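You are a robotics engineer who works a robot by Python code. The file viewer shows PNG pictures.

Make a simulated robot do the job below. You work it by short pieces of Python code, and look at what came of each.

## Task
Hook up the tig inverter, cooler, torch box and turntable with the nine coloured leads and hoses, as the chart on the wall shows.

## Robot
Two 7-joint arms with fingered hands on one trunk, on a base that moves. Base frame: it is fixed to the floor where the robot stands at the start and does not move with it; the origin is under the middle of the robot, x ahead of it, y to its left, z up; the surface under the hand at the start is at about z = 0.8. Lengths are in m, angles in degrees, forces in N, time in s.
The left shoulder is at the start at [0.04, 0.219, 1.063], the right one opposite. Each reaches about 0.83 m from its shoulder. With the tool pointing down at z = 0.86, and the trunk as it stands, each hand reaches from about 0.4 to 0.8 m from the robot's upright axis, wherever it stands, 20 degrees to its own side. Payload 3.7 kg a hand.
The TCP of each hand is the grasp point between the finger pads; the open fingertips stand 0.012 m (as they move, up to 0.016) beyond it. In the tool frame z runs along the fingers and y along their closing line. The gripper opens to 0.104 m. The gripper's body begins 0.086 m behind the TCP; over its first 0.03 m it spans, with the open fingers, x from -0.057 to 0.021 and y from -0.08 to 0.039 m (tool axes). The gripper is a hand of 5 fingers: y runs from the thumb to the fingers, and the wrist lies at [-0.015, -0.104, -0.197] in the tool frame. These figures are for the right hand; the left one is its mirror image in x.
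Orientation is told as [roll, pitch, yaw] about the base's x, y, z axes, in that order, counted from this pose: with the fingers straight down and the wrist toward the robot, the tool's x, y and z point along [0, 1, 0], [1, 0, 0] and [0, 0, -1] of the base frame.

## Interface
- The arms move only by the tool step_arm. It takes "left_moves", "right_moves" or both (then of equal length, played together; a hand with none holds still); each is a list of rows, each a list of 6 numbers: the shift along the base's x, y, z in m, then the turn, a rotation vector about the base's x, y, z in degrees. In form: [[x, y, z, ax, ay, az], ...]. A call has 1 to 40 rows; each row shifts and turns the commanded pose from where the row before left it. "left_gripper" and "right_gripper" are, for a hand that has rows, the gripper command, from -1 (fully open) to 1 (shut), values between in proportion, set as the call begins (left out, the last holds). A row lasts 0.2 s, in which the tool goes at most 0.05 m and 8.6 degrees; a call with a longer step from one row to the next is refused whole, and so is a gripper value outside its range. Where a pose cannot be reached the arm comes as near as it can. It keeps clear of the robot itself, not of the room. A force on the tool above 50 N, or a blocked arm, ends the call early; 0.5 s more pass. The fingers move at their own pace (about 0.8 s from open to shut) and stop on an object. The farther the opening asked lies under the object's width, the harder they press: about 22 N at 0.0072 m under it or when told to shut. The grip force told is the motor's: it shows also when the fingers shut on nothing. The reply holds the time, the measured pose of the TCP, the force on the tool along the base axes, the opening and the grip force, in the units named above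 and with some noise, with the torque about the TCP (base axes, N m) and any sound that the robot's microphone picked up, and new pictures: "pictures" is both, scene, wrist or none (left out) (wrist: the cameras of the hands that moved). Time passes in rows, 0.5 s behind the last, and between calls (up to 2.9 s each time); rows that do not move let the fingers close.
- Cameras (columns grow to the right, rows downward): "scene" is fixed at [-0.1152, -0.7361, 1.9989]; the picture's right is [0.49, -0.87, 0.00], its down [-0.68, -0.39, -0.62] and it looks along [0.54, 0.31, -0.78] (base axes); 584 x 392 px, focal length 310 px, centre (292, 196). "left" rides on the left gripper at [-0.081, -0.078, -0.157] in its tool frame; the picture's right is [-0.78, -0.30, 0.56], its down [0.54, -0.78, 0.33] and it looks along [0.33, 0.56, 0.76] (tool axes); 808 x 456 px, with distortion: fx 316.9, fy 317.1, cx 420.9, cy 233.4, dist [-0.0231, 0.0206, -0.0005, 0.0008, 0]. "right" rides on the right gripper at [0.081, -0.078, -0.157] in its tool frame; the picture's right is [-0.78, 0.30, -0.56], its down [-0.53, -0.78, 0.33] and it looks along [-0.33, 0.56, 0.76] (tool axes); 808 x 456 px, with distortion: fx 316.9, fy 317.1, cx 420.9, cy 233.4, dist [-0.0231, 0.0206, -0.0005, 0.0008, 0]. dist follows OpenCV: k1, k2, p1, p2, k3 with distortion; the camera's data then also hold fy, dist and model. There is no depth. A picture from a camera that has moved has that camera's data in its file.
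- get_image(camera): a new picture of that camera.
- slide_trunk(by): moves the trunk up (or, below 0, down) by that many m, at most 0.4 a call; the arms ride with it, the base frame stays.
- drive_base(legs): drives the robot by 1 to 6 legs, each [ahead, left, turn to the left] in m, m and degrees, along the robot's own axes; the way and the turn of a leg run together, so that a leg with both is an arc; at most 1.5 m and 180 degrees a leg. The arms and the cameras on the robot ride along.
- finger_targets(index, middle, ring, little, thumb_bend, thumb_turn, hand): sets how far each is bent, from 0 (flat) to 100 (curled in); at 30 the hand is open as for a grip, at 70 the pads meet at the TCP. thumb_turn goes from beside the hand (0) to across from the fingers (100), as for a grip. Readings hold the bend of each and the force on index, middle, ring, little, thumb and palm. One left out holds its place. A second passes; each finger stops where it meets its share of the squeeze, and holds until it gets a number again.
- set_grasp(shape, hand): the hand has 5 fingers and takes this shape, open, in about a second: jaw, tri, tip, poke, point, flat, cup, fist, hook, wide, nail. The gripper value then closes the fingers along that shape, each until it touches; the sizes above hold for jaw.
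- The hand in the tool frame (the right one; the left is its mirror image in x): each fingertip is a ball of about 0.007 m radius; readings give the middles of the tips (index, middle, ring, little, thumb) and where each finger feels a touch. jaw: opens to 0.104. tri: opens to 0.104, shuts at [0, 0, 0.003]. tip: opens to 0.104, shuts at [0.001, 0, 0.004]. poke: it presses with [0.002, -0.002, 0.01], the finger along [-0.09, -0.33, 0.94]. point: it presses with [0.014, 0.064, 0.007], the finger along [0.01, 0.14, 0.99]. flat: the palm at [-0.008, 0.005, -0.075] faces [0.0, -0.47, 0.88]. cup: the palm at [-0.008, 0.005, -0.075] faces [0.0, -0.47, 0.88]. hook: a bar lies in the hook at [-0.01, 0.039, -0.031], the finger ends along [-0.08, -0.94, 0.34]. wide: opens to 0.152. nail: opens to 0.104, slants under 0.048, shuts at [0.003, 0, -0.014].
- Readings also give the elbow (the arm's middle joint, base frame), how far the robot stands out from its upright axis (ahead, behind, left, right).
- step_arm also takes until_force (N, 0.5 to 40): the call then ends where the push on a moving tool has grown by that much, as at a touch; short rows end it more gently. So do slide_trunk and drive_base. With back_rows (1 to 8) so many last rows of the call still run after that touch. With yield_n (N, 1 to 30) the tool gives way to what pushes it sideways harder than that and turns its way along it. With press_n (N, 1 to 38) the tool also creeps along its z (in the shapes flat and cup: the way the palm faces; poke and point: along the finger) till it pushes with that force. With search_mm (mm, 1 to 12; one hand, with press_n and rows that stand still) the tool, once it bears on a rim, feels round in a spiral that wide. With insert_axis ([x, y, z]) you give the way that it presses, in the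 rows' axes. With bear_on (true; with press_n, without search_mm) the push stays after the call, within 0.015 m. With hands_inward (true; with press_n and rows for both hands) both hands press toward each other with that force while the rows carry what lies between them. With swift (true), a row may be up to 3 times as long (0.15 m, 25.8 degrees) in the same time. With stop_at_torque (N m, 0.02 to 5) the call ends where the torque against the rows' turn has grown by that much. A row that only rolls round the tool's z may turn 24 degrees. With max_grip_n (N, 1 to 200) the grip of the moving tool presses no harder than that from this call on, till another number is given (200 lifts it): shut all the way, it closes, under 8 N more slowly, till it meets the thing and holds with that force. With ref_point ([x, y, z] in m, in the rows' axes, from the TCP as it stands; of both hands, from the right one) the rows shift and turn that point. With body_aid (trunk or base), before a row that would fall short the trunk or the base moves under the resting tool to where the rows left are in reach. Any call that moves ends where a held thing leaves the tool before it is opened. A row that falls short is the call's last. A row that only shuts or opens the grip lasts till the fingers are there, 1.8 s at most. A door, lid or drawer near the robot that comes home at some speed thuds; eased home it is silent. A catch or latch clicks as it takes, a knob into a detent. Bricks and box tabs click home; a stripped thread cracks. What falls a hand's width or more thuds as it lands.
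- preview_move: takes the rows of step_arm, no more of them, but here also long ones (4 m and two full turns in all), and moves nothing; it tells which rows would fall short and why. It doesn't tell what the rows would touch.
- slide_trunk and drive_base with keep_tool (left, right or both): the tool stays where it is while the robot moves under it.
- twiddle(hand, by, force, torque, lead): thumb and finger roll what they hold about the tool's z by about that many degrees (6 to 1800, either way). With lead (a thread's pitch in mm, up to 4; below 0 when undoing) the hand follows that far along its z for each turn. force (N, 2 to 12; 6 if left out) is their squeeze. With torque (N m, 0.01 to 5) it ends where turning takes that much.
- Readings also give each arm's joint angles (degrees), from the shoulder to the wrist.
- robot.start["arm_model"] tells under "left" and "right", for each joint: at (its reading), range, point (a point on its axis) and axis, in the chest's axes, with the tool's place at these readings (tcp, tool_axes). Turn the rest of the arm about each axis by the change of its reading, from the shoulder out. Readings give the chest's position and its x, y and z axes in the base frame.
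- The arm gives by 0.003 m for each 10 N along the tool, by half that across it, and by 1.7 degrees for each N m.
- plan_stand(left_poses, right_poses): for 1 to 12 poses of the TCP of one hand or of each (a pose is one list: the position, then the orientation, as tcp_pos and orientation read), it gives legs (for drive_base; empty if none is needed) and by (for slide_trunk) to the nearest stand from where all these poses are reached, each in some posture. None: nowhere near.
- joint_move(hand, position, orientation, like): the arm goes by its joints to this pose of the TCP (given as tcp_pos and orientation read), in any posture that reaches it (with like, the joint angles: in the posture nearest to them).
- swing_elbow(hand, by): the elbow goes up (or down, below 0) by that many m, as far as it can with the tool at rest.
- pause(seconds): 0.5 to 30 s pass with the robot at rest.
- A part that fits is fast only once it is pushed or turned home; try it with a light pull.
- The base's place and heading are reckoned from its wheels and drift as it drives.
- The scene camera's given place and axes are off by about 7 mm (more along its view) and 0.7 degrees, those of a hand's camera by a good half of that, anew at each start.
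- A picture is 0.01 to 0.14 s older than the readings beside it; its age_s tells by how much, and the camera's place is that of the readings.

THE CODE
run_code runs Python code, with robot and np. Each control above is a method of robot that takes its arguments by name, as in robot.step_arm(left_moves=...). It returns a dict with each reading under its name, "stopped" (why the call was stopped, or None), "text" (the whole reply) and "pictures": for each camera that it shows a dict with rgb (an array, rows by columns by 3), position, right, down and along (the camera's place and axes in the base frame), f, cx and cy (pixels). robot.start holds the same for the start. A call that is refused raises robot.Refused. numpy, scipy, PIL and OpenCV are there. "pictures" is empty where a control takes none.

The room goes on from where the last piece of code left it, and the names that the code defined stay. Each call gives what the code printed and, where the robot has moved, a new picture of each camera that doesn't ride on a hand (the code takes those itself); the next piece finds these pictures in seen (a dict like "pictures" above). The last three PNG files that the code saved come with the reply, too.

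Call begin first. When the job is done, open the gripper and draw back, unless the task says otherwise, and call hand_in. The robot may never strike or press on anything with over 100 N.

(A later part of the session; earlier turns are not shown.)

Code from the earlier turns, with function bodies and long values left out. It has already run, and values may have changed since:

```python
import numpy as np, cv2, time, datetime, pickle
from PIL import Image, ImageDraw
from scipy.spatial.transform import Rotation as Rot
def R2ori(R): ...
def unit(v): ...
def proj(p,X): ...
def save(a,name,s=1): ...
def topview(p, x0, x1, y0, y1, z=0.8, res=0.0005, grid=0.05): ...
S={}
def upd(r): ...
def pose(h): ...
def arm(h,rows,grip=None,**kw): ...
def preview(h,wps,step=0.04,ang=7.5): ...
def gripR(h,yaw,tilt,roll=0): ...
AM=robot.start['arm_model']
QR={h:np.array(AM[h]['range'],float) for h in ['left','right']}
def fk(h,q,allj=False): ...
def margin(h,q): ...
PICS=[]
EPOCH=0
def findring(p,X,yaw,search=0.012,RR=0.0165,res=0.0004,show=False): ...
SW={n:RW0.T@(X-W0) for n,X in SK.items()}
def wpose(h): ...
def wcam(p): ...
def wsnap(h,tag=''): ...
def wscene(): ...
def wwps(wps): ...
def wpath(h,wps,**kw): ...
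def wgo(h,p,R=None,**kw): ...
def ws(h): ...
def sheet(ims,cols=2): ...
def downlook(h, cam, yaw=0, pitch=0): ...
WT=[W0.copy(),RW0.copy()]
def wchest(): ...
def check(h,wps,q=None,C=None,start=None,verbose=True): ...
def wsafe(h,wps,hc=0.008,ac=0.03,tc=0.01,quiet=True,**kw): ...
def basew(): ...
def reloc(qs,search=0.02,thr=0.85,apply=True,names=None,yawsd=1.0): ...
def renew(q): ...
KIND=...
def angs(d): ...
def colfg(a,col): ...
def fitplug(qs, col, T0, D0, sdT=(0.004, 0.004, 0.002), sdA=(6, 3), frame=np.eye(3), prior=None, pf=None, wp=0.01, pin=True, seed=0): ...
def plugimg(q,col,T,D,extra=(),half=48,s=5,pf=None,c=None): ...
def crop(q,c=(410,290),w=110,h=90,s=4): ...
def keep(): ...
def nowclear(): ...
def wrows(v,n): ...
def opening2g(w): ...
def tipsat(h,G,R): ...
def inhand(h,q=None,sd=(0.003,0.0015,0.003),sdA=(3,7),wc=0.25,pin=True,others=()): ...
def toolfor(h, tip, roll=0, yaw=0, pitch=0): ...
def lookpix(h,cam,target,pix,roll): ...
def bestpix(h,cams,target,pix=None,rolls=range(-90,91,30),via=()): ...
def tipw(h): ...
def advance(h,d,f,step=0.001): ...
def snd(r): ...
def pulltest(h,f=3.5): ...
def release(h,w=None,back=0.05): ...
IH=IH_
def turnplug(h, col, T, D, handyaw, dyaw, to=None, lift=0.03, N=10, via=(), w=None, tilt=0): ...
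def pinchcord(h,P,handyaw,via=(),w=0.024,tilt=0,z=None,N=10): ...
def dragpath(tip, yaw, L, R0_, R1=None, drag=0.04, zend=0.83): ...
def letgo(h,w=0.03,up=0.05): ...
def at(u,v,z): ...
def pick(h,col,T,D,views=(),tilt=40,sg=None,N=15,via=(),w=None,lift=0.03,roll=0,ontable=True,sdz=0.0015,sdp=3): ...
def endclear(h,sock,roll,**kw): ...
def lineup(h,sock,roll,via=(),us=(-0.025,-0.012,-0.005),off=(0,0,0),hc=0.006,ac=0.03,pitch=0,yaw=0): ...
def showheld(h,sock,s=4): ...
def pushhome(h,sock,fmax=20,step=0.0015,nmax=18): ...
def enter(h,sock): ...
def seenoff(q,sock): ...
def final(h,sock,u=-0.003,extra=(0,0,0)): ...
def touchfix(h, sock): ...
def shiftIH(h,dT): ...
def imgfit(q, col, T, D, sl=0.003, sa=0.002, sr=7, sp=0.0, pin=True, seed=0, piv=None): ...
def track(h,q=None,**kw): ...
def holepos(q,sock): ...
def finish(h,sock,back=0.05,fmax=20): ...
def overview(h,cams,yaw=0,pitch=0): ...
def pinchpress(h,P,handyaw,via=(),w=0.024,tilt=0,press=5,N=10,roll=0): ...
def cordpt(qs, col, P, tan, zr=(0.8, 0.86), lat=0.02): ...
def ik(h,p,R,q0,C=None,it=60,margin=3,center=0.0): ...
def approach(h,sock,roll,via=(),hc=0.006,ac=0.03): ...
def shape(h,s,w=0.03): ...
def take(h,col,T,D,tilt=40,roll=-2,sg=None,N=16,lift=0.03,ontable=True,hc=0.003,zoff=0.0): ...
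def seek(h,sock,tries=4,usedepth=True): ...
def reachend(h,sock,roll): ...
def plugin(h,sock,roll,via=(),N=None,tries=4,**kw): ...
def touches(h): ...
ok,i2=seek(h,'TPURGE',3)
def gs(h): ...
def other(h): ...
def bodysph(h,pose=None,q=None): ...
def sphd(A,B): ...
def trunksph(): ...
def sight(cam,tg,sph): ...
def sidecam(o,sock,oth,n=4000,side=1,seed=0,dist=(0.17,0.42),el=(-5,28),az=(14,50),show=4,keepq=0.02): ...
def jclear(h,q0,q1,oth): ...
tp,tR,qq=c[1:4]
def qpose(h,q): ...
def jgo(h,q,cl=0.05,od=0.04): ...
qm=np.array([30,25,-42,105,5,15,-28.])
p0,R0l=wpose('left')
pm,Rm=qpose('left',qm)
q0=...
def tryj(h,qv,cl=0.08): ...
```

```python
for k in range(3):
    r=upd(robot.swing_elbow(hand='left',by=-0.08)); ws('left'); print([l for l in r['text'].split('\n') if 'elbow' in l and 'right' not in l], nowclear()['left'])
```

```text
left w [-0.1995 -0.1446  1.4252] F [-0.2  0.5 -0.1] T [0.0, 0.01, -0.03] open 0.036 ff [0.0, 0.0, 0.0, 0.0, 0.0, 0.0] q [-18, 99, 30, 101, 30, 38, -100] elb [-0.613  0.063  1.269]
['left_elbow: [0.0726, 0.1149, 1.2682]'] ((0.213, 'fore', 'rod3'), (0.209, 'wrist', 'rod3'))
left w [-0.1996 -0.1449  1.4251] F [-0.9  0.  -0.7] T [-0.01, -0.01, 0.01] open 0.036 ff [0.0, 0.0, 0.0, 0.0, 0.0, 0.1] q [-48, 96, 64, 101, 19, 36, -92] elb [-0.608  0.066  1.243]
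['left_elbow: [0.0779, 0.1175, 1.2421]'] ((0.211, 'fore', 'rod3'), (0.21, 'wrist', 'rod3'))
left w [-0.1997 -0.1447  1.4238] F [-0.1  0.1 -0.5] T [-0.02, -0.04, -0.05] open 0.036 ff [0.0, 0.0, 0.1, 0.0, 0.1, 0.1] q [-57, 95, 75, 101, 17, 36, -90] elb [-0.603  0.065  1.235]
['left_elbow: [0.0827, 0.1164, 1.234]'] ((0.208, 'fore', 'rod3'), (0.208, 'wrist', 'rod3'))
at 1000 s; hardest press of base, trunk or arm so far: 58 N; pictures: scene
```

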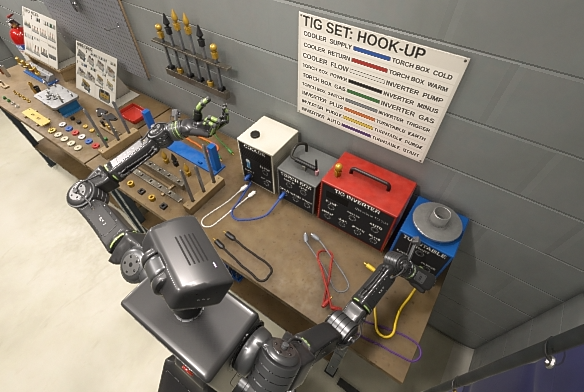

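```python
q0=np.array(S['left_joint angles'])
for k in range(3):
    q0=np.array(S['left_joint angles']); pa,Ra=qpose('left',q0); p0,R0l=wpose('left'); w=[]
    for d in (4,8,12):
        q1=q0.copy(); q1[1]-=d; p,R=qpose('left',q1); w.append((p+(p0-pa),R))
    c=check('left',w)
    if c['hand'][0]<0.08 or c['arm'][0]<0.08: break
    wpath('left',w,step=0.02,ang=4); ws('left')
    if S['left_joint angles'][1]<80: break
```

```text
check left hand (0.182, 'wrist', 'rod3') arm (0.189, 'fore', 'rod3') tip (0.343, 'tcp', 'rod1') ikerr 0.000 margin 8 q2max 93 [-57, 83, 75, 101, 17, 35, -90]
left w [-0.227  -0.0474  1.4077] F [-0.3 -0.1  0.9] T [0.01, -0.01, 0.0] open 0.036 ff [0.1, 0.0, 0.0, 0.1, 0.0, 0.1] q [-55, 83, 73, 101, 16, 35, -89] elb [-0.659  0.067  1.197]
check left hand (0.177, 'wrist', 'rod3') arm (0.187, 'fore', 'rod3') tip (0.311, 'tcp', 'rod1') ikerr 0.000 margin 11 q2max 81 [-55, 71, 73, 101, 17, 35, -90]
left w [-0.2675  0.047   1.3779] F [ 0.8  0.3 -0.1] T [0.01, 0.0, 0.01] open 0.036 ff [0.1, 0.0, 0.0, 0.0, 0.0, 0.1] q [-49, 71, 69, 100, 12, 35, -86] elb [-0.708  0.058  1.146]
at 1004 s; hardest press of base, trunk or arm so far: 58 N; pictures: scene
```

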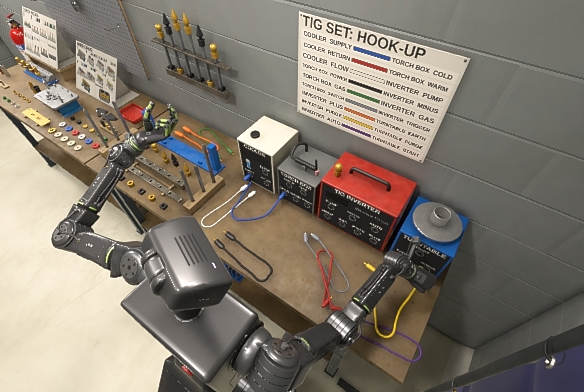

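```python
ok=tryj('left',[10,62,10,100,0,30,-65]) and tryj('left',[40,40,-38,100,0,20,-40]) and tryj('left',qm)
if ok:
    c=check('left',[(tp,tR)]); print(sphd(bodysph('left',(tp,tR),c['q']),bodysph('right')))
    wsafe('left',[(tp,tR)],step=0.025,ang=5,hc=0.025,ac=0.04); ws('left')
    ql=wsnap('left'); save(ql['rgb'],'a.png',2)
    I=IH['right']; p,R=wpose('right'); save(plugimg(ql,'yellow',p+R@I['T'],R@I['D'],extra=[SW['TPURGE']],half=40,s=8),'b.png')
```

```text
jgo (0.062, 'cam', 'rod3') 0.344 [-0.27 -0.05  1.31] [-0.17  0.05  1.38]
Traceback (most recent call last):
  File "code128", line 1, in <module>
    ok=tryj('left',[10,62,10,100,0,30,-65]) and tryj('left',[40,40,-38,100,0,20,-40]) and tryj('left',qm)
       ~~~~^^^^^^^^^^^^^^^^^^^^^^^^^^^^^^^^
  File "code125", line 2, in tryj
    try: jgo(h,np.array(qv,float),cl=cl); return True
         ~~~^^^^^^^^^^^^^^^^^^^^^^^^^^^^
RuntimeError: joint path too close
at 1004 s; hardest press of base, trunk or arm so far: 58 N; pictures: none, as the robot has not moved
```

```python
q0=np.array(S['left_joint angles'])
W=[[-10,60,55,100,10,33,-80],[30,45,25,100,5,25,-60],[50,25,-15,100,0,20,-45],[40,25,-40,100,0,18,-35]]
for qv in W:
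    print(qv,qpose('left',qv)[0],jclear('left',q0,qv,bodysph('right'))[:2]); q0=np.array(qv)
```

```text
[-10, 60, 55, 100, 10, 33, -80] [-0.3587  0.1051  1.4539] ((0.18, 'wrist', 'rod3'), 0.344)
[30, 45, 25, 100, 5, 25, -60] [-0.2749  0.0567  1.4667] ((0.123, 'fore', 'rod3'), 0.339)
[50, 25, -15, 100, 0, 20, -45] [-0.139  -0.2692  1.4438] ((0.109, 'fore', 'rod3'), 0.328)
[40, 25, -40, 100, 0, 18, -35] [-0.1212 -0.4565  1.2141] ((0.135, 'upper', 'table'), 0.305)
at 1004 s; hardest press of base, trunk or arm so far: 58 N; pictures: none, as the robot has not moved
```

```python
ok=all(tryj('left',qv) for qv in W)
if ok:
    c=check('left',[(tp,tR)]); print(sphd(bodysph('left',(tp,tR),c['q']),bodysph('right')))
    wsafe('left',[(tp,tR)],step=0.025,ang=5,hc=0.025,ac=0.04); ws('left')
    ql=wsnap('left'); save(ql['rgb'],'a.png',2)
    I=IH['right']; p,R=wpose('right'); save(plugimg(ql,'yellow',p+R@I['T'],R@I['D'],extra=[SW['TPURGE']],half=40,s=8),'b.png')
```

```text
jgo (0.18, 'wrist', 'rod3') 0.344 [-0.36  0.05  1.38] [-0.27  0.11  1.45]
left w [-0.358   0.1077  1.4547] F [-0.  -0.8 -0.6] T [0.01, 0.0, -0.03] open 0.036 ff [0.1, 0.0, 0.1, 0.1, 0.0, 0.0] q [-38, 67, 68, 100, 40, 40, -102] elb [-0.713  0.05   1.12 ]
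jgo (0.123, 'fore', 'rod3') 0.339 [-0.36  0.06  1.42] [-0.28  0.13  1.47]
left w [-0.2756  0.0579  1.4694] F [-0.5  0.3  1.1] T [0.0, 0.04, 0.01] open 0.036 ff [0.0, 0.0, 0.0, 0.1, 0.1, 0.1] q [33, 95, -28, 100, 89, 68, -110] elb [-0.643  0.068  1.233]
jgo (0.117, 'fore', 'rod3') 0.328 [-0.28 -0.27  1.42] [-0.14  0.06  1.47]
left w [-0.1384 -0.2705  1.4429] F [-0.6 -0.1  0.7] T [0.01, 0.01, 0.04] open 0.036 ff [0.0, 0.0, 0.0, 0.0, 0.1, 0.0] q [103, 54, -100, 100, 91, 62, -101] elb [-0.451 -0.002  1.255]
jgo (0.128, 'upper', 'rod3') 0.305 [-0.17 -0.48  1.22] [-0.12 -0.27  1.44]
left w [-0.1212 -0.457   1.2151] F [-0.6 -0.2  0. ] T [0.0, -0.02, 0.0] open 0.036 ff [0.0, 0.0, 0.0, 0.1, 0.0, 0.0] q [40, 26, -40, 100, 2, 18, -36] elb [-0.449 -0.12   0.998]
check left hand (0.039, 'cam', 'table') arm (0.075, 'fore', 'table') tip (0.079, 'tcp', 'inv') ikerr 0.000 margin 15 q2max 23 [36, -7, -50, 56, 7, 22, -33]
0.07692954428522675
left w [-0.0879 -0.6662  0.9633] F [ 0.6  0.4 -0.5] T [-0.01, 0.0, 0.01] open 0.036 ff [0.0, 0.0, 0.0, 0.1, 0.1, 0.1] q [38, -6, -54, 57, 16, 23, -39] elb [-0.449 -0.3    0.969]
at 1021 s; hardest press of base, trunk or arm so far: 58 N; pictures: scene, a.png, b.png
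```

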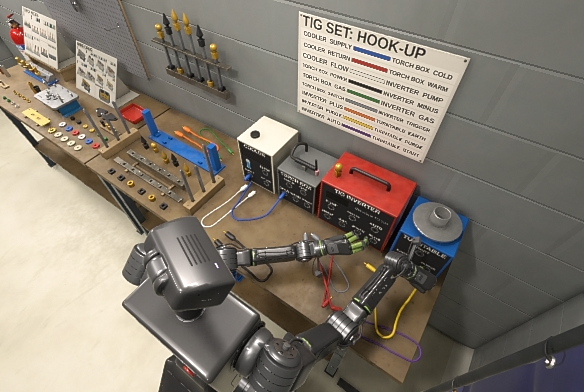

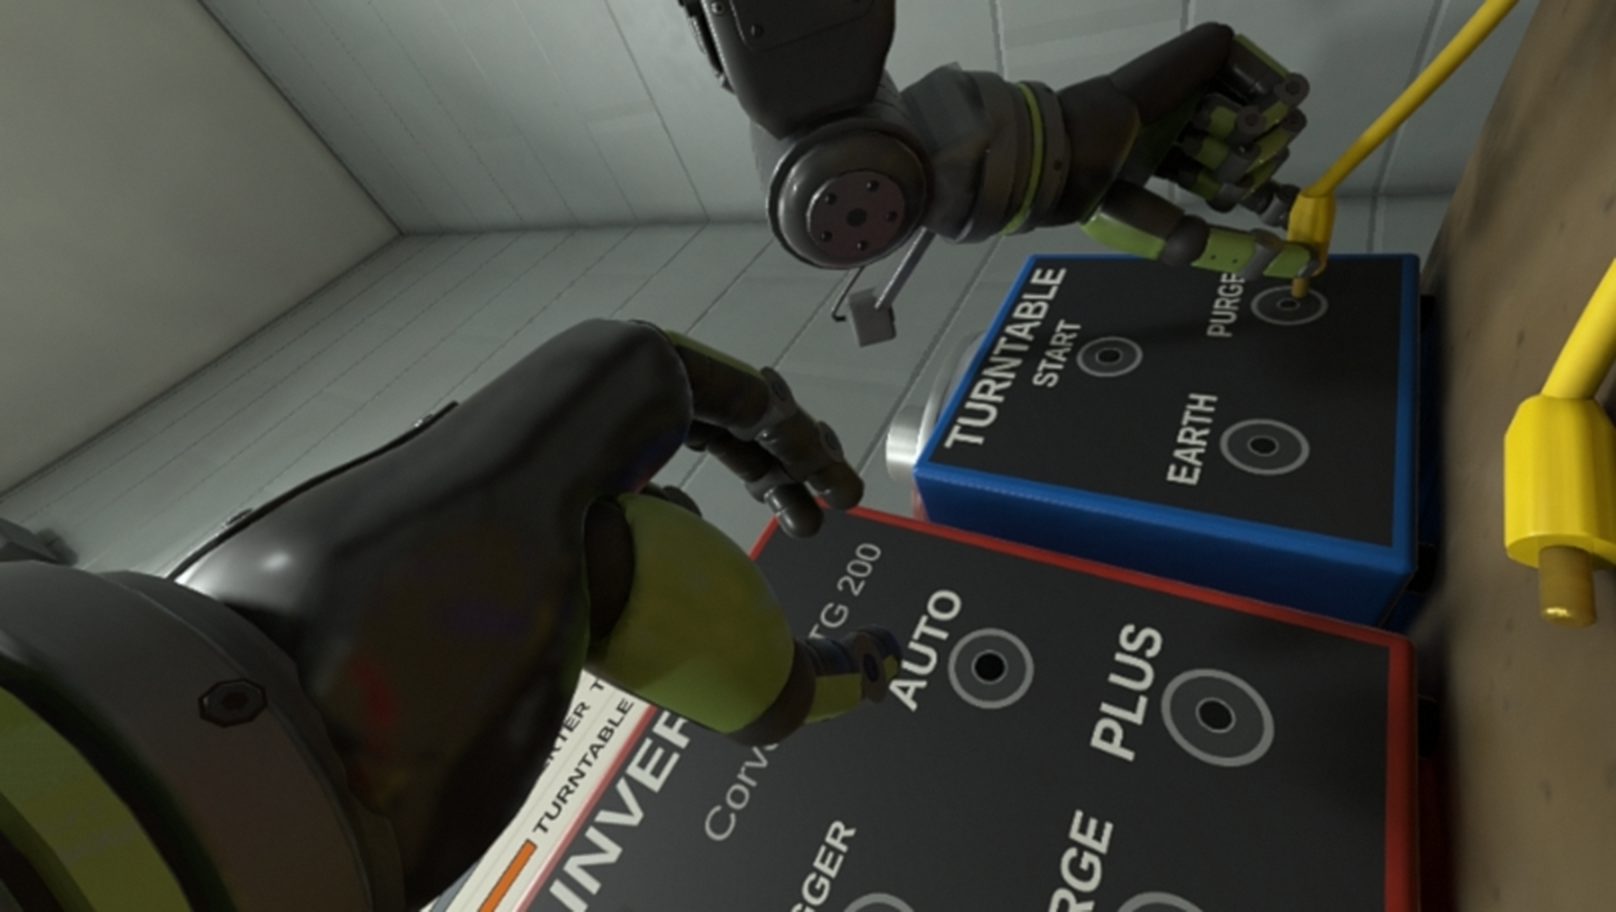

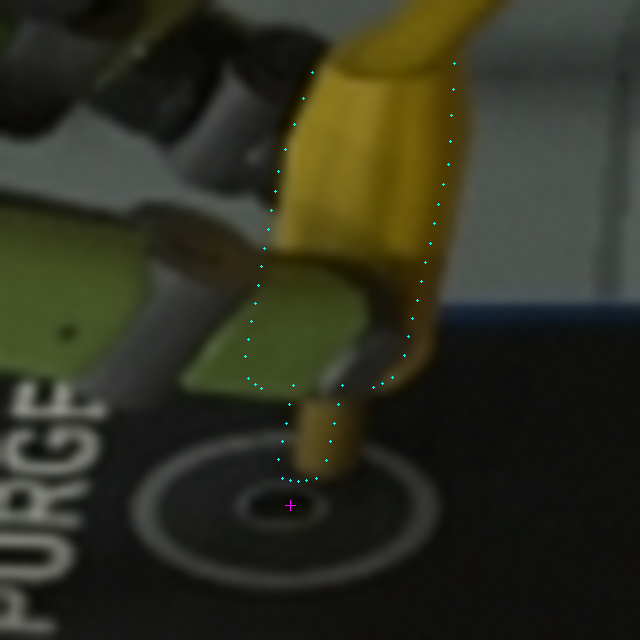

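```python
src='''
def ringfix(q,sock,search=0.009,thr=0.5):
    f=findring(q,SW[sock],0,search=search)
    if not f or f['sc']<thr: return q,0,0
    a=unit(f['X']-q['position']); b=unit(SW[sock]-q['position']); ax=np.cross(a,b); d=np.linalg.norm(ax)*np.linalg.norm(SW[sock]-q['position'])
    Q=Rot.from_rotvec(ax).as_matrix(); q=dict(q)
    for k in('right','down','along'): q[k]=Q@q[k]
    return q,f['sc'],d
def snap2(h):
    o=other(h); qa=wsnap(h)
    p=dict(robot.get_image(camera=o)['pictures'][o]); p.update(hand=o,tag='',tcp=pose(o),base=list(S['robot x, y, heading']),q=list(S[o+'_joint angles']),tips=np.array(S[o+'_fingertips']),epoch=EPOCH,WT=(WT[0].copy(),WT[1].copy()))
    PICS.append(p); p['id']=len(PICS)-1
    return qa,wcam(p)
def upright(q,im,X):
    # turn a crop so that z is up
    d=proj(q,X+[0,0,0.01])-proj(q,X); a=np.degrees(np.arctan2(d[0],-d[1])); return np.rot90(im,int(round(a/90))%4)
def track2(h,sock,sd=(0.002,0.002,0.003),sdA=(4,6),pin=True,quiet=False,qs=None):
    qa,qb=qs or snap2(h); I=IH[h]; col=I['col']; p,R=qa['wtcp']
    qa,sa,da=ringfix(qa,sock,0.006); qb,sb,db=ringfix(qb,sock,0.012)
    T0=p+R@I['T']; D0=R@I['D']
    T,D,s=fitplug([qa,qb],col,T0,D0,sdT=sd,sdA=sdA,wp=0.003,pin=pin)
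    T,D,s=fitplug([qa,qb],col,T,D,sdT=(0.0007,)*3,sdA=(1.5,1.5),wp=0.001,pin=pin,seed=1)
    I['T']=R.T@(T-p); I['D']=R.T@D; e=T-SW[sock]
    if not quiet: print('  off mm',(e*1e3).round(1),'yaw %.1f pitch %.1f'%angs(D),'fit %.2f moved %.1f rings %.2f %.2f (%.1f %.1f mm) tilt %.0f'%(s,np.linalg.norm(T-T0)*1e3,sa,sb,da*1e3,db*1e3,np.degrees(np.arctan2(I['D'][2],abs(I['D'][0])))))
    hb=int(np.clip(0.036*317/np.linalg.norm(T-qb['position'])*1.15,24,48)); sc=384//(2*hb)+1
    ib=np.array(Image.fromarray(upright(qb,plugimg(qb,col,T,D,extra=[SW[sock]],half=hb,s=sc),T)).resize((384,384),Image.LANCZOS))
    return dict(T=T,D=D,e=e,s=s,rings=(sa,sb),im=np.vstack([plugimg(qa,col,T,D,extra=[SW[sock]],half=48,s=4),ib]),qs=(qa,qb))
'''
open('lib16.py','a').write(src); exec(src)
ims=[]
for k in range(2):
    t=track2('right','TPURGE'); ims.append(t['im'])
save(sheet(ims,2),'a.png'); gs('right')
```

```text
off mm [-4.  -4.5 -3.4] yaw -0.5 pitch -3.9 fit 0.50 moved 2.7 rings 0.74 0.78 (0.8 1.0 mm) tilt 34
  off mm [-4.1 -4.8 -3.7] yaw -2.6 pitch -3.6 fit 0.52 moved 0.5 rings 0.74 0.79 (0.8 1.0 mm) tilt 34
  open 0.0103 motor 7.0 ff [6.5, 0.0, 0.0, 0.1, 6.4, 0.0] tips [[0.3, 12.3, 3.7], [0.8, -14.1, 3.6]] touch [(0, [0.5, -4.2, 0.5]), (4, [0.6, 5.6, -0.9])]
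at 1022 s; hardest press of base, trunk or arm so far: 58 N; pictures: scene, a.png
```

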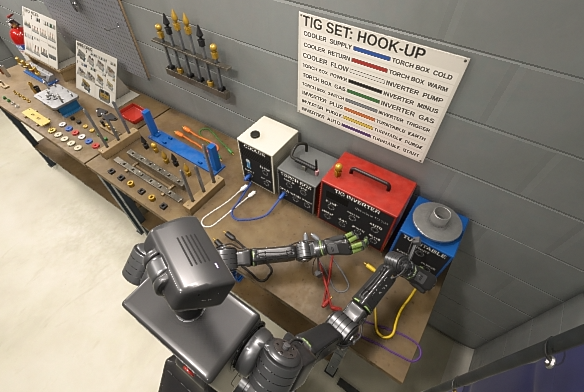

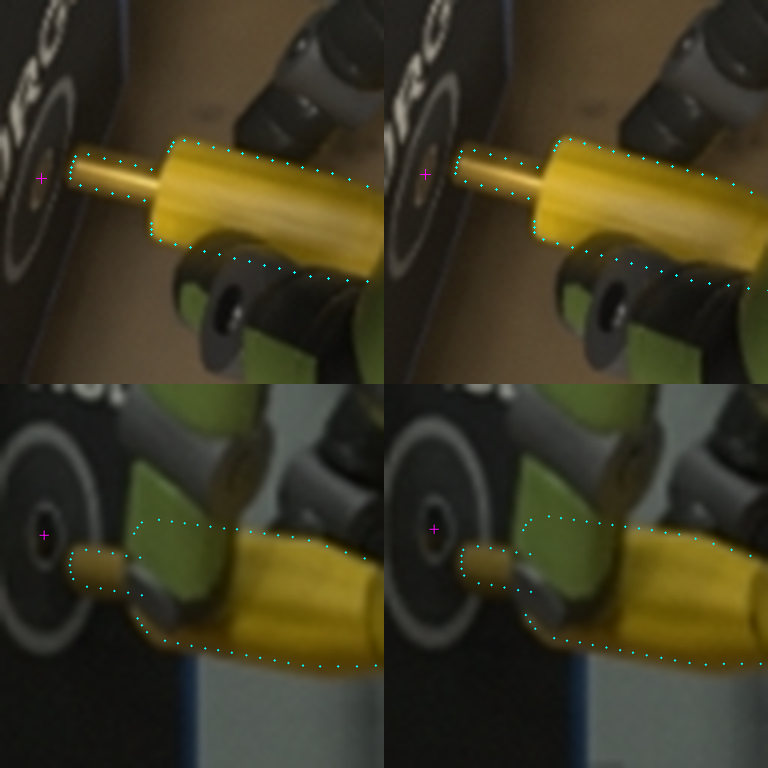

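```python
src='''
def feats(q,col):
    a=q['rgb'].astype(np.float32); g=q.get('gain',1.0)
    return dict(rgb=np.sqrt(a*g+8),fg=colfg(a*(g if col not in('white','grey','black') else 1),col),pin=colfg(a,'steel') if KIND[col]=='signal' else colfg(a*g,'brass'))
_snap2=snap2
def snap2(h):
    qa,qb=_snap2(h); qb['gain']=2.2; return qa,qb
def servo(h,sock,roll,u=-0.003,n=4,tol=0.0006,atol=3.0,**kw):
    for k in range(n+1):
        t=track2(h,sock,**kw); e=t['e']-[u,0,0]; ya,pi=angs(t['D']); ang=max(abs(ya),abs(pi))
        if t['s']<0.25 or np.linalg.norm(e)>0.03: raise RuntimeError('lost the plug')
        if (np.linalg.norm(e[1:])<tol and abs(e[0])<0.002 and ang<atol) or k==n: break
        if ang>atol*0.7:
            tp,tR=toolfor(h,SW[sock]+[u,0,0],roll=roll); wgo(h,tp,tR,step=0.004,ang=3)
        else: arm(h,wrows(-e/2,2))
    return t
'''
open('lib16.py','a').write(src); exec(src)
t=servo('right','TPURGE',0); save(t['im'],'a.png'); gs('right'); print(endclear('right','TPURGE',0))
```

```text
off mm [-4.1 -4.9 -4.3] yaw -2.6 pitch -4.2 fit 0.82 moved 0.6 rings 0.74 0.79 (0.8 1.0 mm) tilt 35
  off mm [-3.2  1.2 -0.5] yaw -0.5 pitch -0.6 fit 0.86 moved 1.0 rings 0.60 0.80 (1.7 0.9 mm) tilt 35
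  off mm [-3.  -0.5 -0.4] yaw -0.5 pitch -0.5 fit 0.87 moved 1.2 rings 0.60 0.79 (0.9 0.9 mm) tilt 35
  off mm [-2.9  0.3  1. ] yaw -0.3 pitch -0.3 fit 0.90 moved 1.1 rings 0.58 0.80 (0.5 0.9 mm) tilt 35
  off mm [-3.   0.8 -0.6] yaw 1.0 pitch -0.2 fit 0.85 moved 1.3 rings 0.55 0.77 (0.7 0.9 mm) tilt 35
  open 0.0104 motor 7.0 ff [6.3, 0.0, 0.1, 0.1, 6.4, 0.1] tips [[0.3, 12.3, 3.7], [0.7, -13.0, 3.4]] touch [(0, [1.1, -3.7, 0.6]), (4, [0.4, 5.6, -0.2])]
(0.022, 'thumb', 'turn')
at 1028 s; hardest press of base, trunk or arm so far: 58 N; pictures: scene, a.png
```

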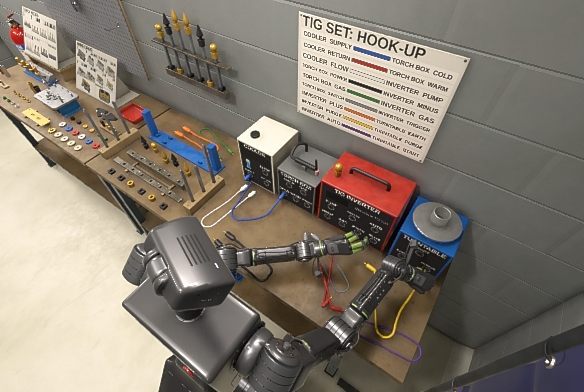

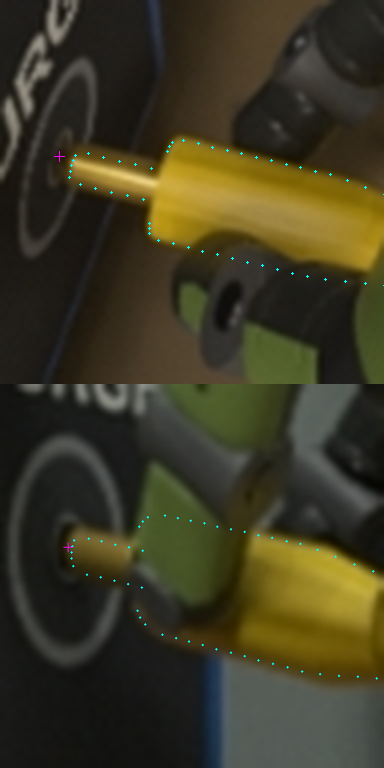

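```python
h='right'
arm(h,wrows([0.001,-0.0004,0.0004],1))
for k in range(7):
    r=arm(h,wrows([0.0015,0,0],1)+[[0]*6]*2); snd(r); F=np.array(S[h+'_mean force'])@WT[1]
    print('u %.1f'%(tipw(h)[0]*1e3),F.round(1),'motor',S[h+'_finger_force'])
    if F[0]<-6.5: break
t=track2(h,'TPURGE',pin=False); save(t['im'],'a.png'); gs(h)
```

```text
u -0.1 [ 0.1  0.2 -0.4] motor 6.6
u 3.1 [ 0.  -0.  -0.3] motor 7.5
u 2.8 [-1.3  0.1 -0.2] motor 7.4
u 3.0 [-1.8  0.2 -0.3] motor 7.3
u 5.6 [-2.9  0.2 -0.1] motor 16.0
u 6.1 [-4.1  0.3  0.2] motor 16.0
u 8.4 [-2.8  0.7 -0.7] motor 16.1
  off mm [ 6.1 -0.7 -1.1] yaw 0.0 pitch -1.5 fit 0.94 moved 2.0 rings 0.00 0.53 (0.0 0.9 mm) tilt 36
  open 0.0109 motor 15.6 ff [15.3, 0.0, 0.0, 0.1, 16.1, 0.1] tips [[0.8, 12.1, 4.1], [0.4, -12.3, 2.2]] touch [(0, [0.8, -4.3, -0.8]), (4, [0.9, 4.2, 0.7])]
at 1034 s; hardest press of base, trunk or arm so far: 58 N; pictures: scene, a.png
```

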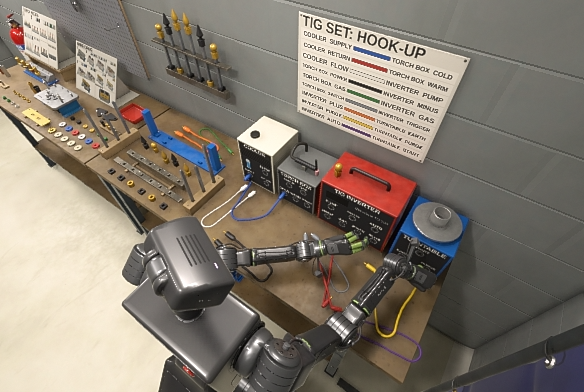

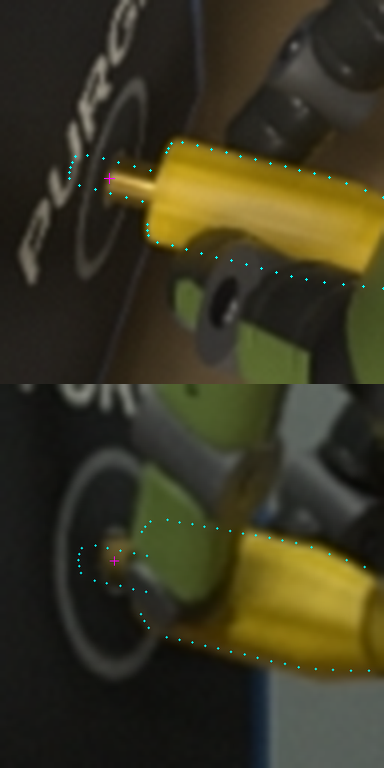

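```python
ok,im=finish('right','TPURGE',fmax=22); 
ql=wsnap('left'); save(sheet([im,np.rot90(crop(ql,proj(ql,SW['TPURGE']+[-0.03,0,0]),56,56,3),-1)],2),'a.png'); ws('right')
```

```text
push [(8.2, -3.7), (8.7, -4.8), (9.6, -6.4), (9.9, -8.4), (10.8, -10.1), (12.1, -11.7), (12.6, -13.6), (15.7, -10.6, 'heard: snap')] side [1.8 1.4]
pull (u mm, N) [(14.1, -6.9), (13.7, -4.2), (13.7, -2.6), (15.0, 0.6), (14.5, 2.8), (14.3, 5.8)]
DONE 3 TPURGE
right w [-0.0666 -0.921   0.9064] F [ 0.2 -0.5 -0.3] T [0.0, 0.01, -0.02] open 0.0299 ff [0.0, 0.1, 0.0, 0.0, 0.1, 0.0] q [34, 13, 6, 78, -26, -77, 92] elb [-0.464 -0.76   0.965]
at 1050 s; hardest press of base, trunk or arm so far: 58 N; pictures: scene, a.png
```

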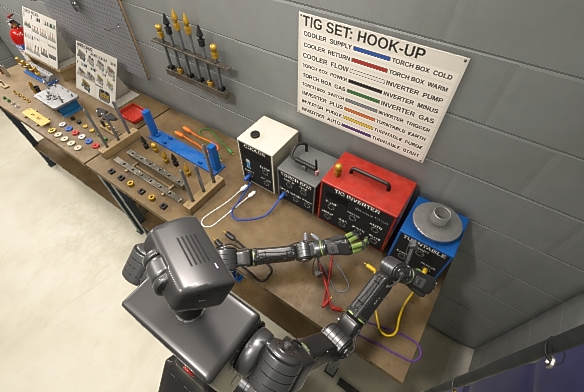

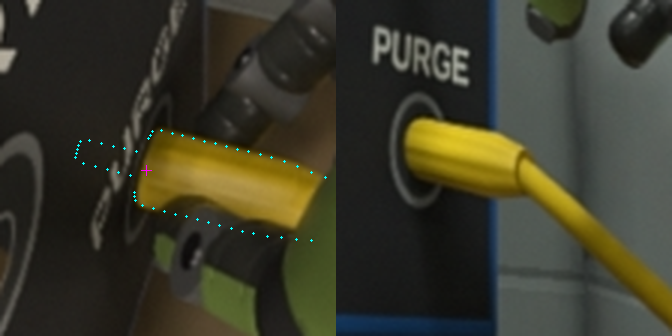

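```python
keep()
for qv in ([15,20,-10,120,0,0,0],[10,25,-20,125,0,10,-20],[20,30,-20,120,0,20,-30]):
    p,R=qpose('left',qv); print(qv,p.round(2),R.round(2).tolist())
c0,Rc=wchest(); print(c0)
# feasible plug yaws for picking, by place relative to the base
def okyaws(h,du,dv,z=0.812,tilt=35,dz=0):
    out=[]
    for yaw in range(-150,151,15):
        R=gripR(h,yaw,tilt); p=np.array([basew()[0]+du,basew()[1]+dv,z]); best=-1
        for q0 in ([20,20,0,70,0,-40,60],[20,50,0,70,0,-20,0],[30,30,-30,80,-40,-60,120]):
            q0=np.array(q0,float)
            if h=='left': q0=q0*MIR
            qq,e,pts=ik(h,p,R,q0,(c0+[0,0,dz],Rc),center=1.0,it=50)
            if e<0.001 and qq[1]<84 and qq[3]>20 and pts[3][2]>0.9: best=max(best,margin(h,qq))
        if best>6: out.append(yaw)
    return out
print(QR['right'].tolist()); print(AM['left']['at'],AM['right']['at'])
print(np.round(AM['left']['axis'],2).tolist()); print(np.round(AM['right']['axis'],2).tolist())
```

```text
[15, 20, -10, 120, 0, 0, 0] [-0.15 -0.31  1.2 ] [[0.09, -0.12, 0.99], [0.93, -0.36, -0.12], [0.37, 0.93, 0.08]]
[10, 25, -20, 125, 0, 10, -20] [-0.21 -0.38  1.19] [[-0.01, -0.32, 0.95], [0.77, -0.6, -0.2], [0.63, 0.73, 0.26]]
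[20, 30, -20, 120, 0, 20, -30] [-0.21 -0.36  1.25] [[-0.31, -0.47, 0.83], [0.66, -0.73, -0.17], [0.68, 0.49, 0.54]]
[-0.6866 -0.4699  1.2107]
[[-66.0, 170.0], [-23.0, 147.0], [-147.0, 147.0], [2.0, 144.0], [-164.0, 164.0], [-115.0, 115.0], [-172.0, 172.0]]
[132.17, 8.22, -77.75, 96.42, -83.3, 102.24, -90.44] [108.2, 69.01, -47.47, 94.98, 84.96, -115.28, 22.28]
[[0.0, -1.0, 0.0], [-0.67, 0.0, 0.74], [-0.73, -0.14, -0.66], [0.68, -0.21, -0.7], [0.12, 0.98, -0.18], [0.8, 0.01, 0.6], [-0.6, 0.0, 0.8]]
[[0.0, -1.0, 0.0], [0.31, -0.0, -0.95], [0.34, -0.93, 0.11], [-0.83, -0.24, 0.5], [0.41, 0.35, 0.84], [0.3, -0.92, 0.23], [0.6, -0.0, -0.8]]
at 1050 s; hardest press of base, trunk or arm so far: 58 N; pictures: none, as the robot has not moved
```

```python
qv=[20,30,-20,80,30,-40,50]; print(fk('left',qv)[0],fk('right',qv)[0]); print(fk('left',qv)[1].round(2).tolist(),fk('right',qv)[1].round(2).tolist())
MIR=np.ones(7)
for du in (0.6,0.45):
  for dv in (-0.45,-0.3,-0.15,0,0.15):
    y=okyaws('right',du,dv); print(du,dv,(min(y),max(y),len(y)) if y else None)
```

```text
[ 0.5967  0.2646 -0.4154] [ 0.5968 -0.2622 -0.4146]
[[-0.33, 0.9, 0.29], [0.77, 0.44, -0.47], [-0.55, 0.06, -0.83]] [[0.33, 0.9, 0.29], [0.77, -0.44, 0.47], [0.55, 0.06, -0.83]]
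0.6 -0.45 (-45, 75, 9)
0.6 -0.3 (-45, 105, 11)
0.6 -0.15 (-15, 120, 10)
0.6 0 (15, 120, 8)
0.6 0.15 (60, 105, 4)
0.45 -0.45 (-90, 120, 14)
0.45 -0.3 (-45, 150, 11)
0.45 -0.15 (-15, 150, 9)
0.45 0 (15, 150, 8)
0.45 0.15 (45, 150, 8)
at 1050 s; hardest press of base, trunk or arm so far: 58 N; pictures: none, as the robot has not moved
```

```python
src='''
def standpose(h,dv=0.33,du=0.42,z=1.21,tilt=70,yaw=15,roll=45):
    u,v,hd=basew(); sg=1 if h=='left' else -1
    return np.array([u+du,v+sg*dv,z]),gripR(h,-sg*yaw,tilt,sg*roll)
'''
open('lib16.py','a').write(src); exec(src)
p0,R0l=wpose('left')
for tilt,roll,yaw in ((70,45,15),(70,0,15),(60,30,0),(80,60,0),(45,0,30)):
    p,R=standpose('left',tilt=tilt,roll=roll,yaw=yaw); check('left',[(p0+[-0.03,0.12,0.15],R0l),(p,R)])
```

```text
check left hand (0.055, 'cam', 'table') arm (0.09, 'fore', 'table') tip (0.08, 'tcp', 'inv') ikerr 0.054 margin 1 q2max 16 [18, -22, 31, 143, 12, -45, 8]
check left hand (0.055, 'cam', 'table') arm (0.09, 'fore', 'table') tip (0.08, 'tcp', 'inv') ikerr 0.055 margin 1 q2max 16 [58, -22, 33, 143, -30, -104, 35]
check left hand (0.055, 'cam', 'table') arm (0.09, 'fore', 'table') tip (0.08, 'tcp', 'inv') ikerr 0.027 margin 1 q2max 16 [29, -22, 0, 143, -61, -73, 44]
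check left hand (0.055, 'cam', 'table') arm (0.09, 'fore', 'table') tip (0.08, 'tcp', 'inv') ikerr 0.027 margin 1 q2max 16 [6, -22, 23, 143, 17, -21, -4]
check left hand (0.055, 'cam', 'table') arm (0.09, 'fore', 'table') tip (0.08, 'tcp', 'inv') ikerr 0.031 margin 1 q2max 16 [74, -22, 43, 136, -46, -114, -1]
at 1050 s; hardest press of base, trunk or arm so far: 58 N; pictures: none, as the robot has not moved
```

```python
QST=np.array([15,35,-5,118,0,0,0.])
p,R=qpose('left',QST); print(p)
w=[(p0+[-0.03,0.10,0.17],R0l),(p,R)]
c=check('left',w)
wsafe('left',w,step=0.035,ang=6,hc=0.03,ac=0.05); ws('left')
pr,Rr=wpose('right')
tp,tR=downlook('right',[-0.2,-0.60,1.07],yaw=90,pitch=0); print(tp,R2ori(tR))
for yaw in (0,45,90,135):
    tp,tR=downlook('right',[-0.2,-0.60,1.09],yaw=yaw,pitch=0); print(yaw,tp); check('right',[(pr+[-0.08,0,0.06],Rr),(tp,tR)])
```

```text
[-0.1324 -0.2272  1.2072]
check left hand (0.057, 'cam', 'table') arm (0.092, 'fore', 'table') tip (0.08, 'tcp', 'inv') ikerr 0.000 margin 19 q2max 34 [15, 35, -5, 118, 27, 0, -27]
left w [-0.1325 -0.2257  1.2057] F [0.3 0.3 0.2] T [-0.01, 0.01, 0.01] open 0.036 ff [0.0, 0.0, 0.1, 0.1, 0.0, 0.0] q [15, 36, -5, 118, 28, 0, -27] elb [-0.561 -0.067  0.967]
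[-0.2014 -0.6351  0.8801] [23.6703 33.8183 69.1396]
0 [-0.2351 -0.5986  0.9001]
check right hand (0.087, 'thumb', 'turn') arm (0.101, 'upper', 'table') tip (0.071, 'tcp', 'turn') ikerr 0.000 margin 1 q2max 14 [25, 6, -5, 105, 25, -114, 51]
45 [-0.2258 -0.6238  0.9001]
check right hand (0.087, 'thumb', 'turn') arm (0.109, 'upper', 'table') tip (0.071, 'tcp', 'turn') ikerr 0.000 margin 1 q2max 19 [39, 15, -15, 83, 45, -114, 13]
90 [-0.2014 -0.6351  0.9001]
check right hand (0.056, 'wrist', 'inv') arm (0.074, 'fore', 'inv') tip (0.071, 'tcp', 'turn') ikerr 0.000 margin 1 q2max 26 [55, 13, -33, 60, 53, -114, -29]
135 [-0.1762 -0.6258  0.9001]
check right hand (0.04, 'wrist', 'inv') arm (0.099, 'upper', 'table') tip (0.071, 'tcp', 'turn') ikerr 0.291 margin 1 q2max 14 [62, -22, 56, 82, -72, -114, 171]
at 1054 s; hardest press of base, trunk or arm so far: 58 N; pictures: scene
```

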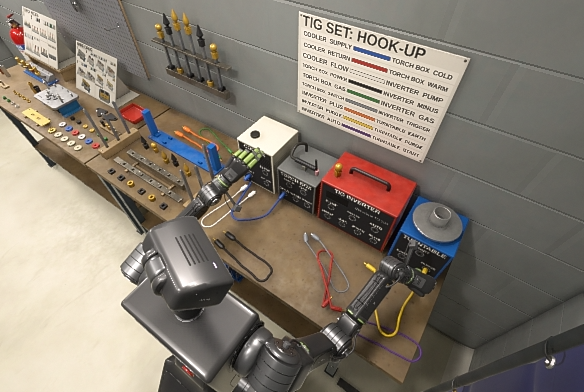

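```python
h='right'; shape(h,'tri',0.03)
R=gripR(h,70,15); wsafe(h,[(pr+[-0.08,0,0.06],Rr),(np.array([-0.20,-0.66,0.90]),R)],step=0.03,ang=6,quiet=False); qa=wsnap(h)
R=gripR(h,30,20); wsafe(h,[(np.array([-0.17,-0.60,0.88]),R)],step=0.03,ang=6,quiet=False); qb=wsnap(h)
reloc([qa,qb]); qa=renew(qa); qb=renew(qb)
save(sheet([topview(qq,-0.38,-0.03,-0.80,-0.40,z=0.806,res=0.00045,grid=0.05) for qq in (qa,qb)],2),'a.png')
```

```text
check right hand (0.087, 'thumb', 'turn') arm (0.109, 'upper', 'table') tip (0.07, 'tcp', 'turn') ikerr 0.000 margin 23 q2max 17 [16, 18, -13, 118, 10, -90, 44]
check right hand (0.097, 'curl', 'table') arm (0.108, 'upper', 'table') tip (0.069, 'tcp', 'table') ikerr 0.000 margin 17 q2max 14 [20, -3, -23, 104, -30, -98, 79]
reloc n=13 rms 0.28 px  du 0.1 dv -0.4 mm yaw -0.00 dz 1.0 ['AUTO', 'EARTH', 'IGAS', 'IPURGE', 'MINUS', 'PLUS', 'START', 'TRIGGER']
at 1064 s; hardest press of base, trunk or arm so far: 58 N; pictures: scene, a.png
```

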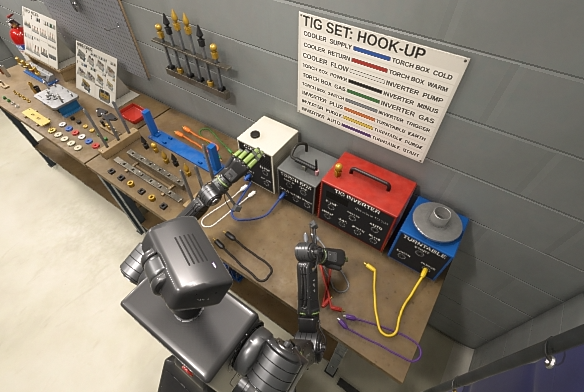

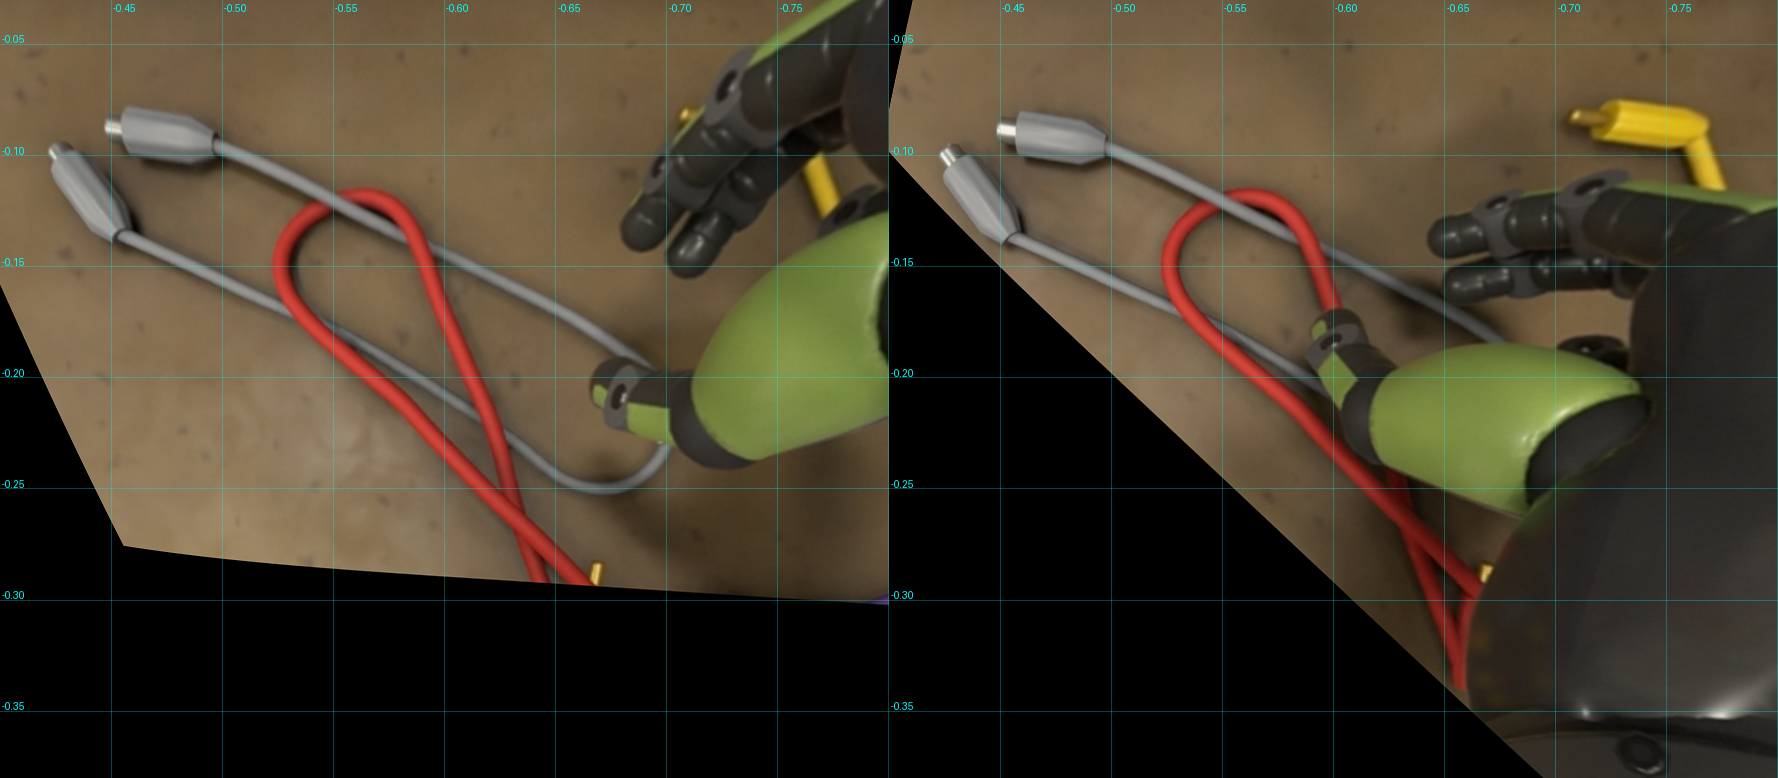

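```python
h='right'
Xr=cordpt([qa,qb],'red',[-0.141,-0.5285],-27,zr=(0.80,0.83),lat=0.012)
q1=pinchcord(h,Xr[:2],150,via=[(np.array([-0.17,-0.57,0.88]),gripR(h,90,5))],w=0.024); gs(h)
p,R=wpose(h); wgo(h,p+[-0.005,-0.005,0.05],R,step=0.01); gs(h)
q2=wsnap(h); save(sheet([crop(q1,s=3),crop(q2,s=3)],2),'a.png')
```

```text
red cord [-0.1407 -0.5279  0.8045] sd z 0.0029 score 0.81
check right hand (0.077, 'knuck', 'inv') arm (0.101, 'upper', 'table') tip (0.043, 'tcp', 'table') ikerr 0.000 margin 14 q2max 22 [45, 20, -44, 78, 59, -68, -26]
STOPPED: stopped in row 10 (right hand): the force on the tool changed by as much as was asked; the commanded pose now lies on the row's line, as far along as the tool got
touch True tips low [0.8002 0.8    0.8011]
right w [-0.1406 -0.5281  0.8137] F [0.8 0.6 3.3] T [-0.01, 0.02, 0.0] open 0.0 ff [0.0, 0.1, 0.0, 0.1, 2.1, 0.0] q [43, 19, -46, 74, 59, -63, -30] elb [-0.432 -0.781  0.998]
  open 0.0000 motor 10.0 ff [0.0, 0.1, 0.0, 0.1, 2.1, 0.0] tips [[8.5, 5.6, 5.5], [1.3, -12.0, 4.1]] touch [(4, [3.3, -4.0, 9.4])]
  open 0.0000 motor 10.2 ff [0.0, 0.0, 0.1, 0.0, 0.1, 0.0] tips [[8.5, 5.6, 5.5], [0.1, -10.5, 3.4]] touch [(4, [4.5, -5.5, 10.1])]
at 1077 s; hardest press of base, trunk or arm so far: 58 N; pictures: scene, a.png
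```

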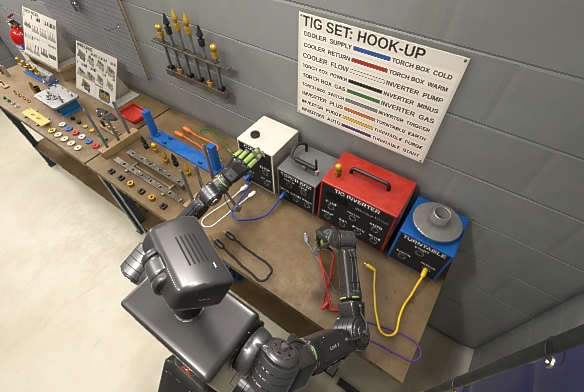

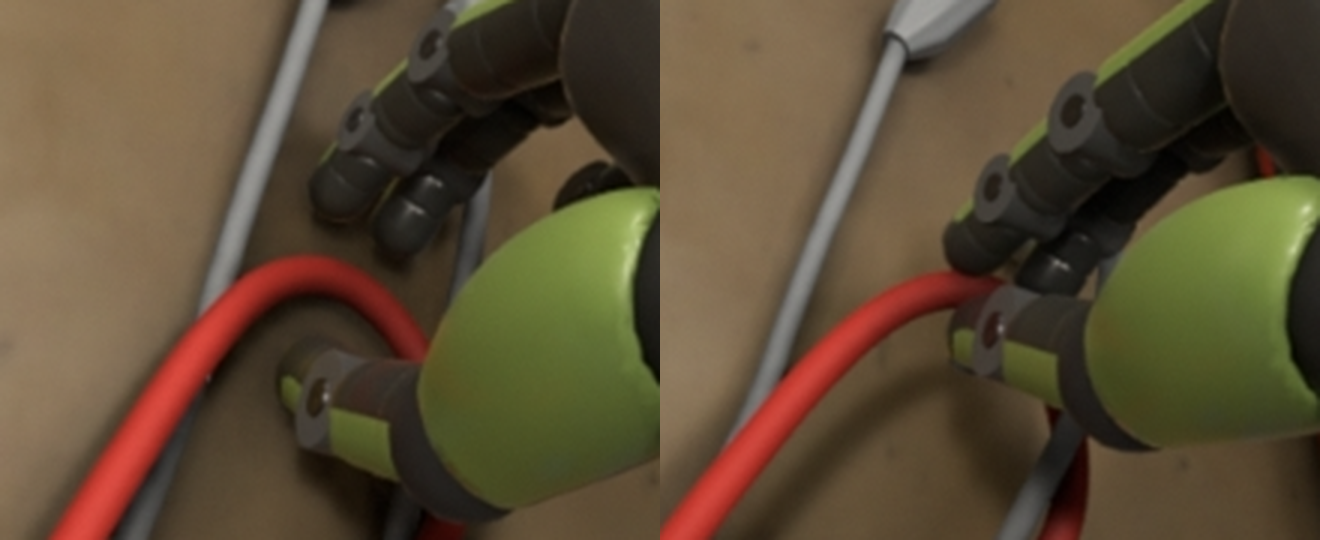

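```python
h='right'; p,R=wpose(h)
wsafe(h,[(np.array([-0.16,-0.55,0.93]),R),(np.array([-0.19,-0.575,1.02]),R)],step=0.012,quiet=False); ws(h)
q2=wsnap(h); ql=wsnap('left'); save(sheet([q2['rgb'],ql['rgb']],2),'a.png')
save(crop(wscene(),c=(340,275),w=110,h=80,s=6),'b.png')
```

```text
check right hand (0.085, 'knuck', 'inv') arm (0.145, 'fore', 'inv') tip (0.068, 'tcp', 'table') ikerr 0.000 margin 27 q2max 31 [54, 31, -37, 101, 70, -87, -12]
right w [-0.1909 -0.5732  1.0214] F [ 0.1 -0.5 -0.5] T [-0.02, 0.01, 0.0] open 0.0 ff [0.0, 0.1, 0.0, 0.1, 0.0, 0.0] q [55, 31, -37, 102, 70, -88, -11] elb [-0.41  -0.84   1.062]
at 1082 s; hardest press of base, trunk or arm so far: 58 N; pictures: scene, a.png, b.png
```

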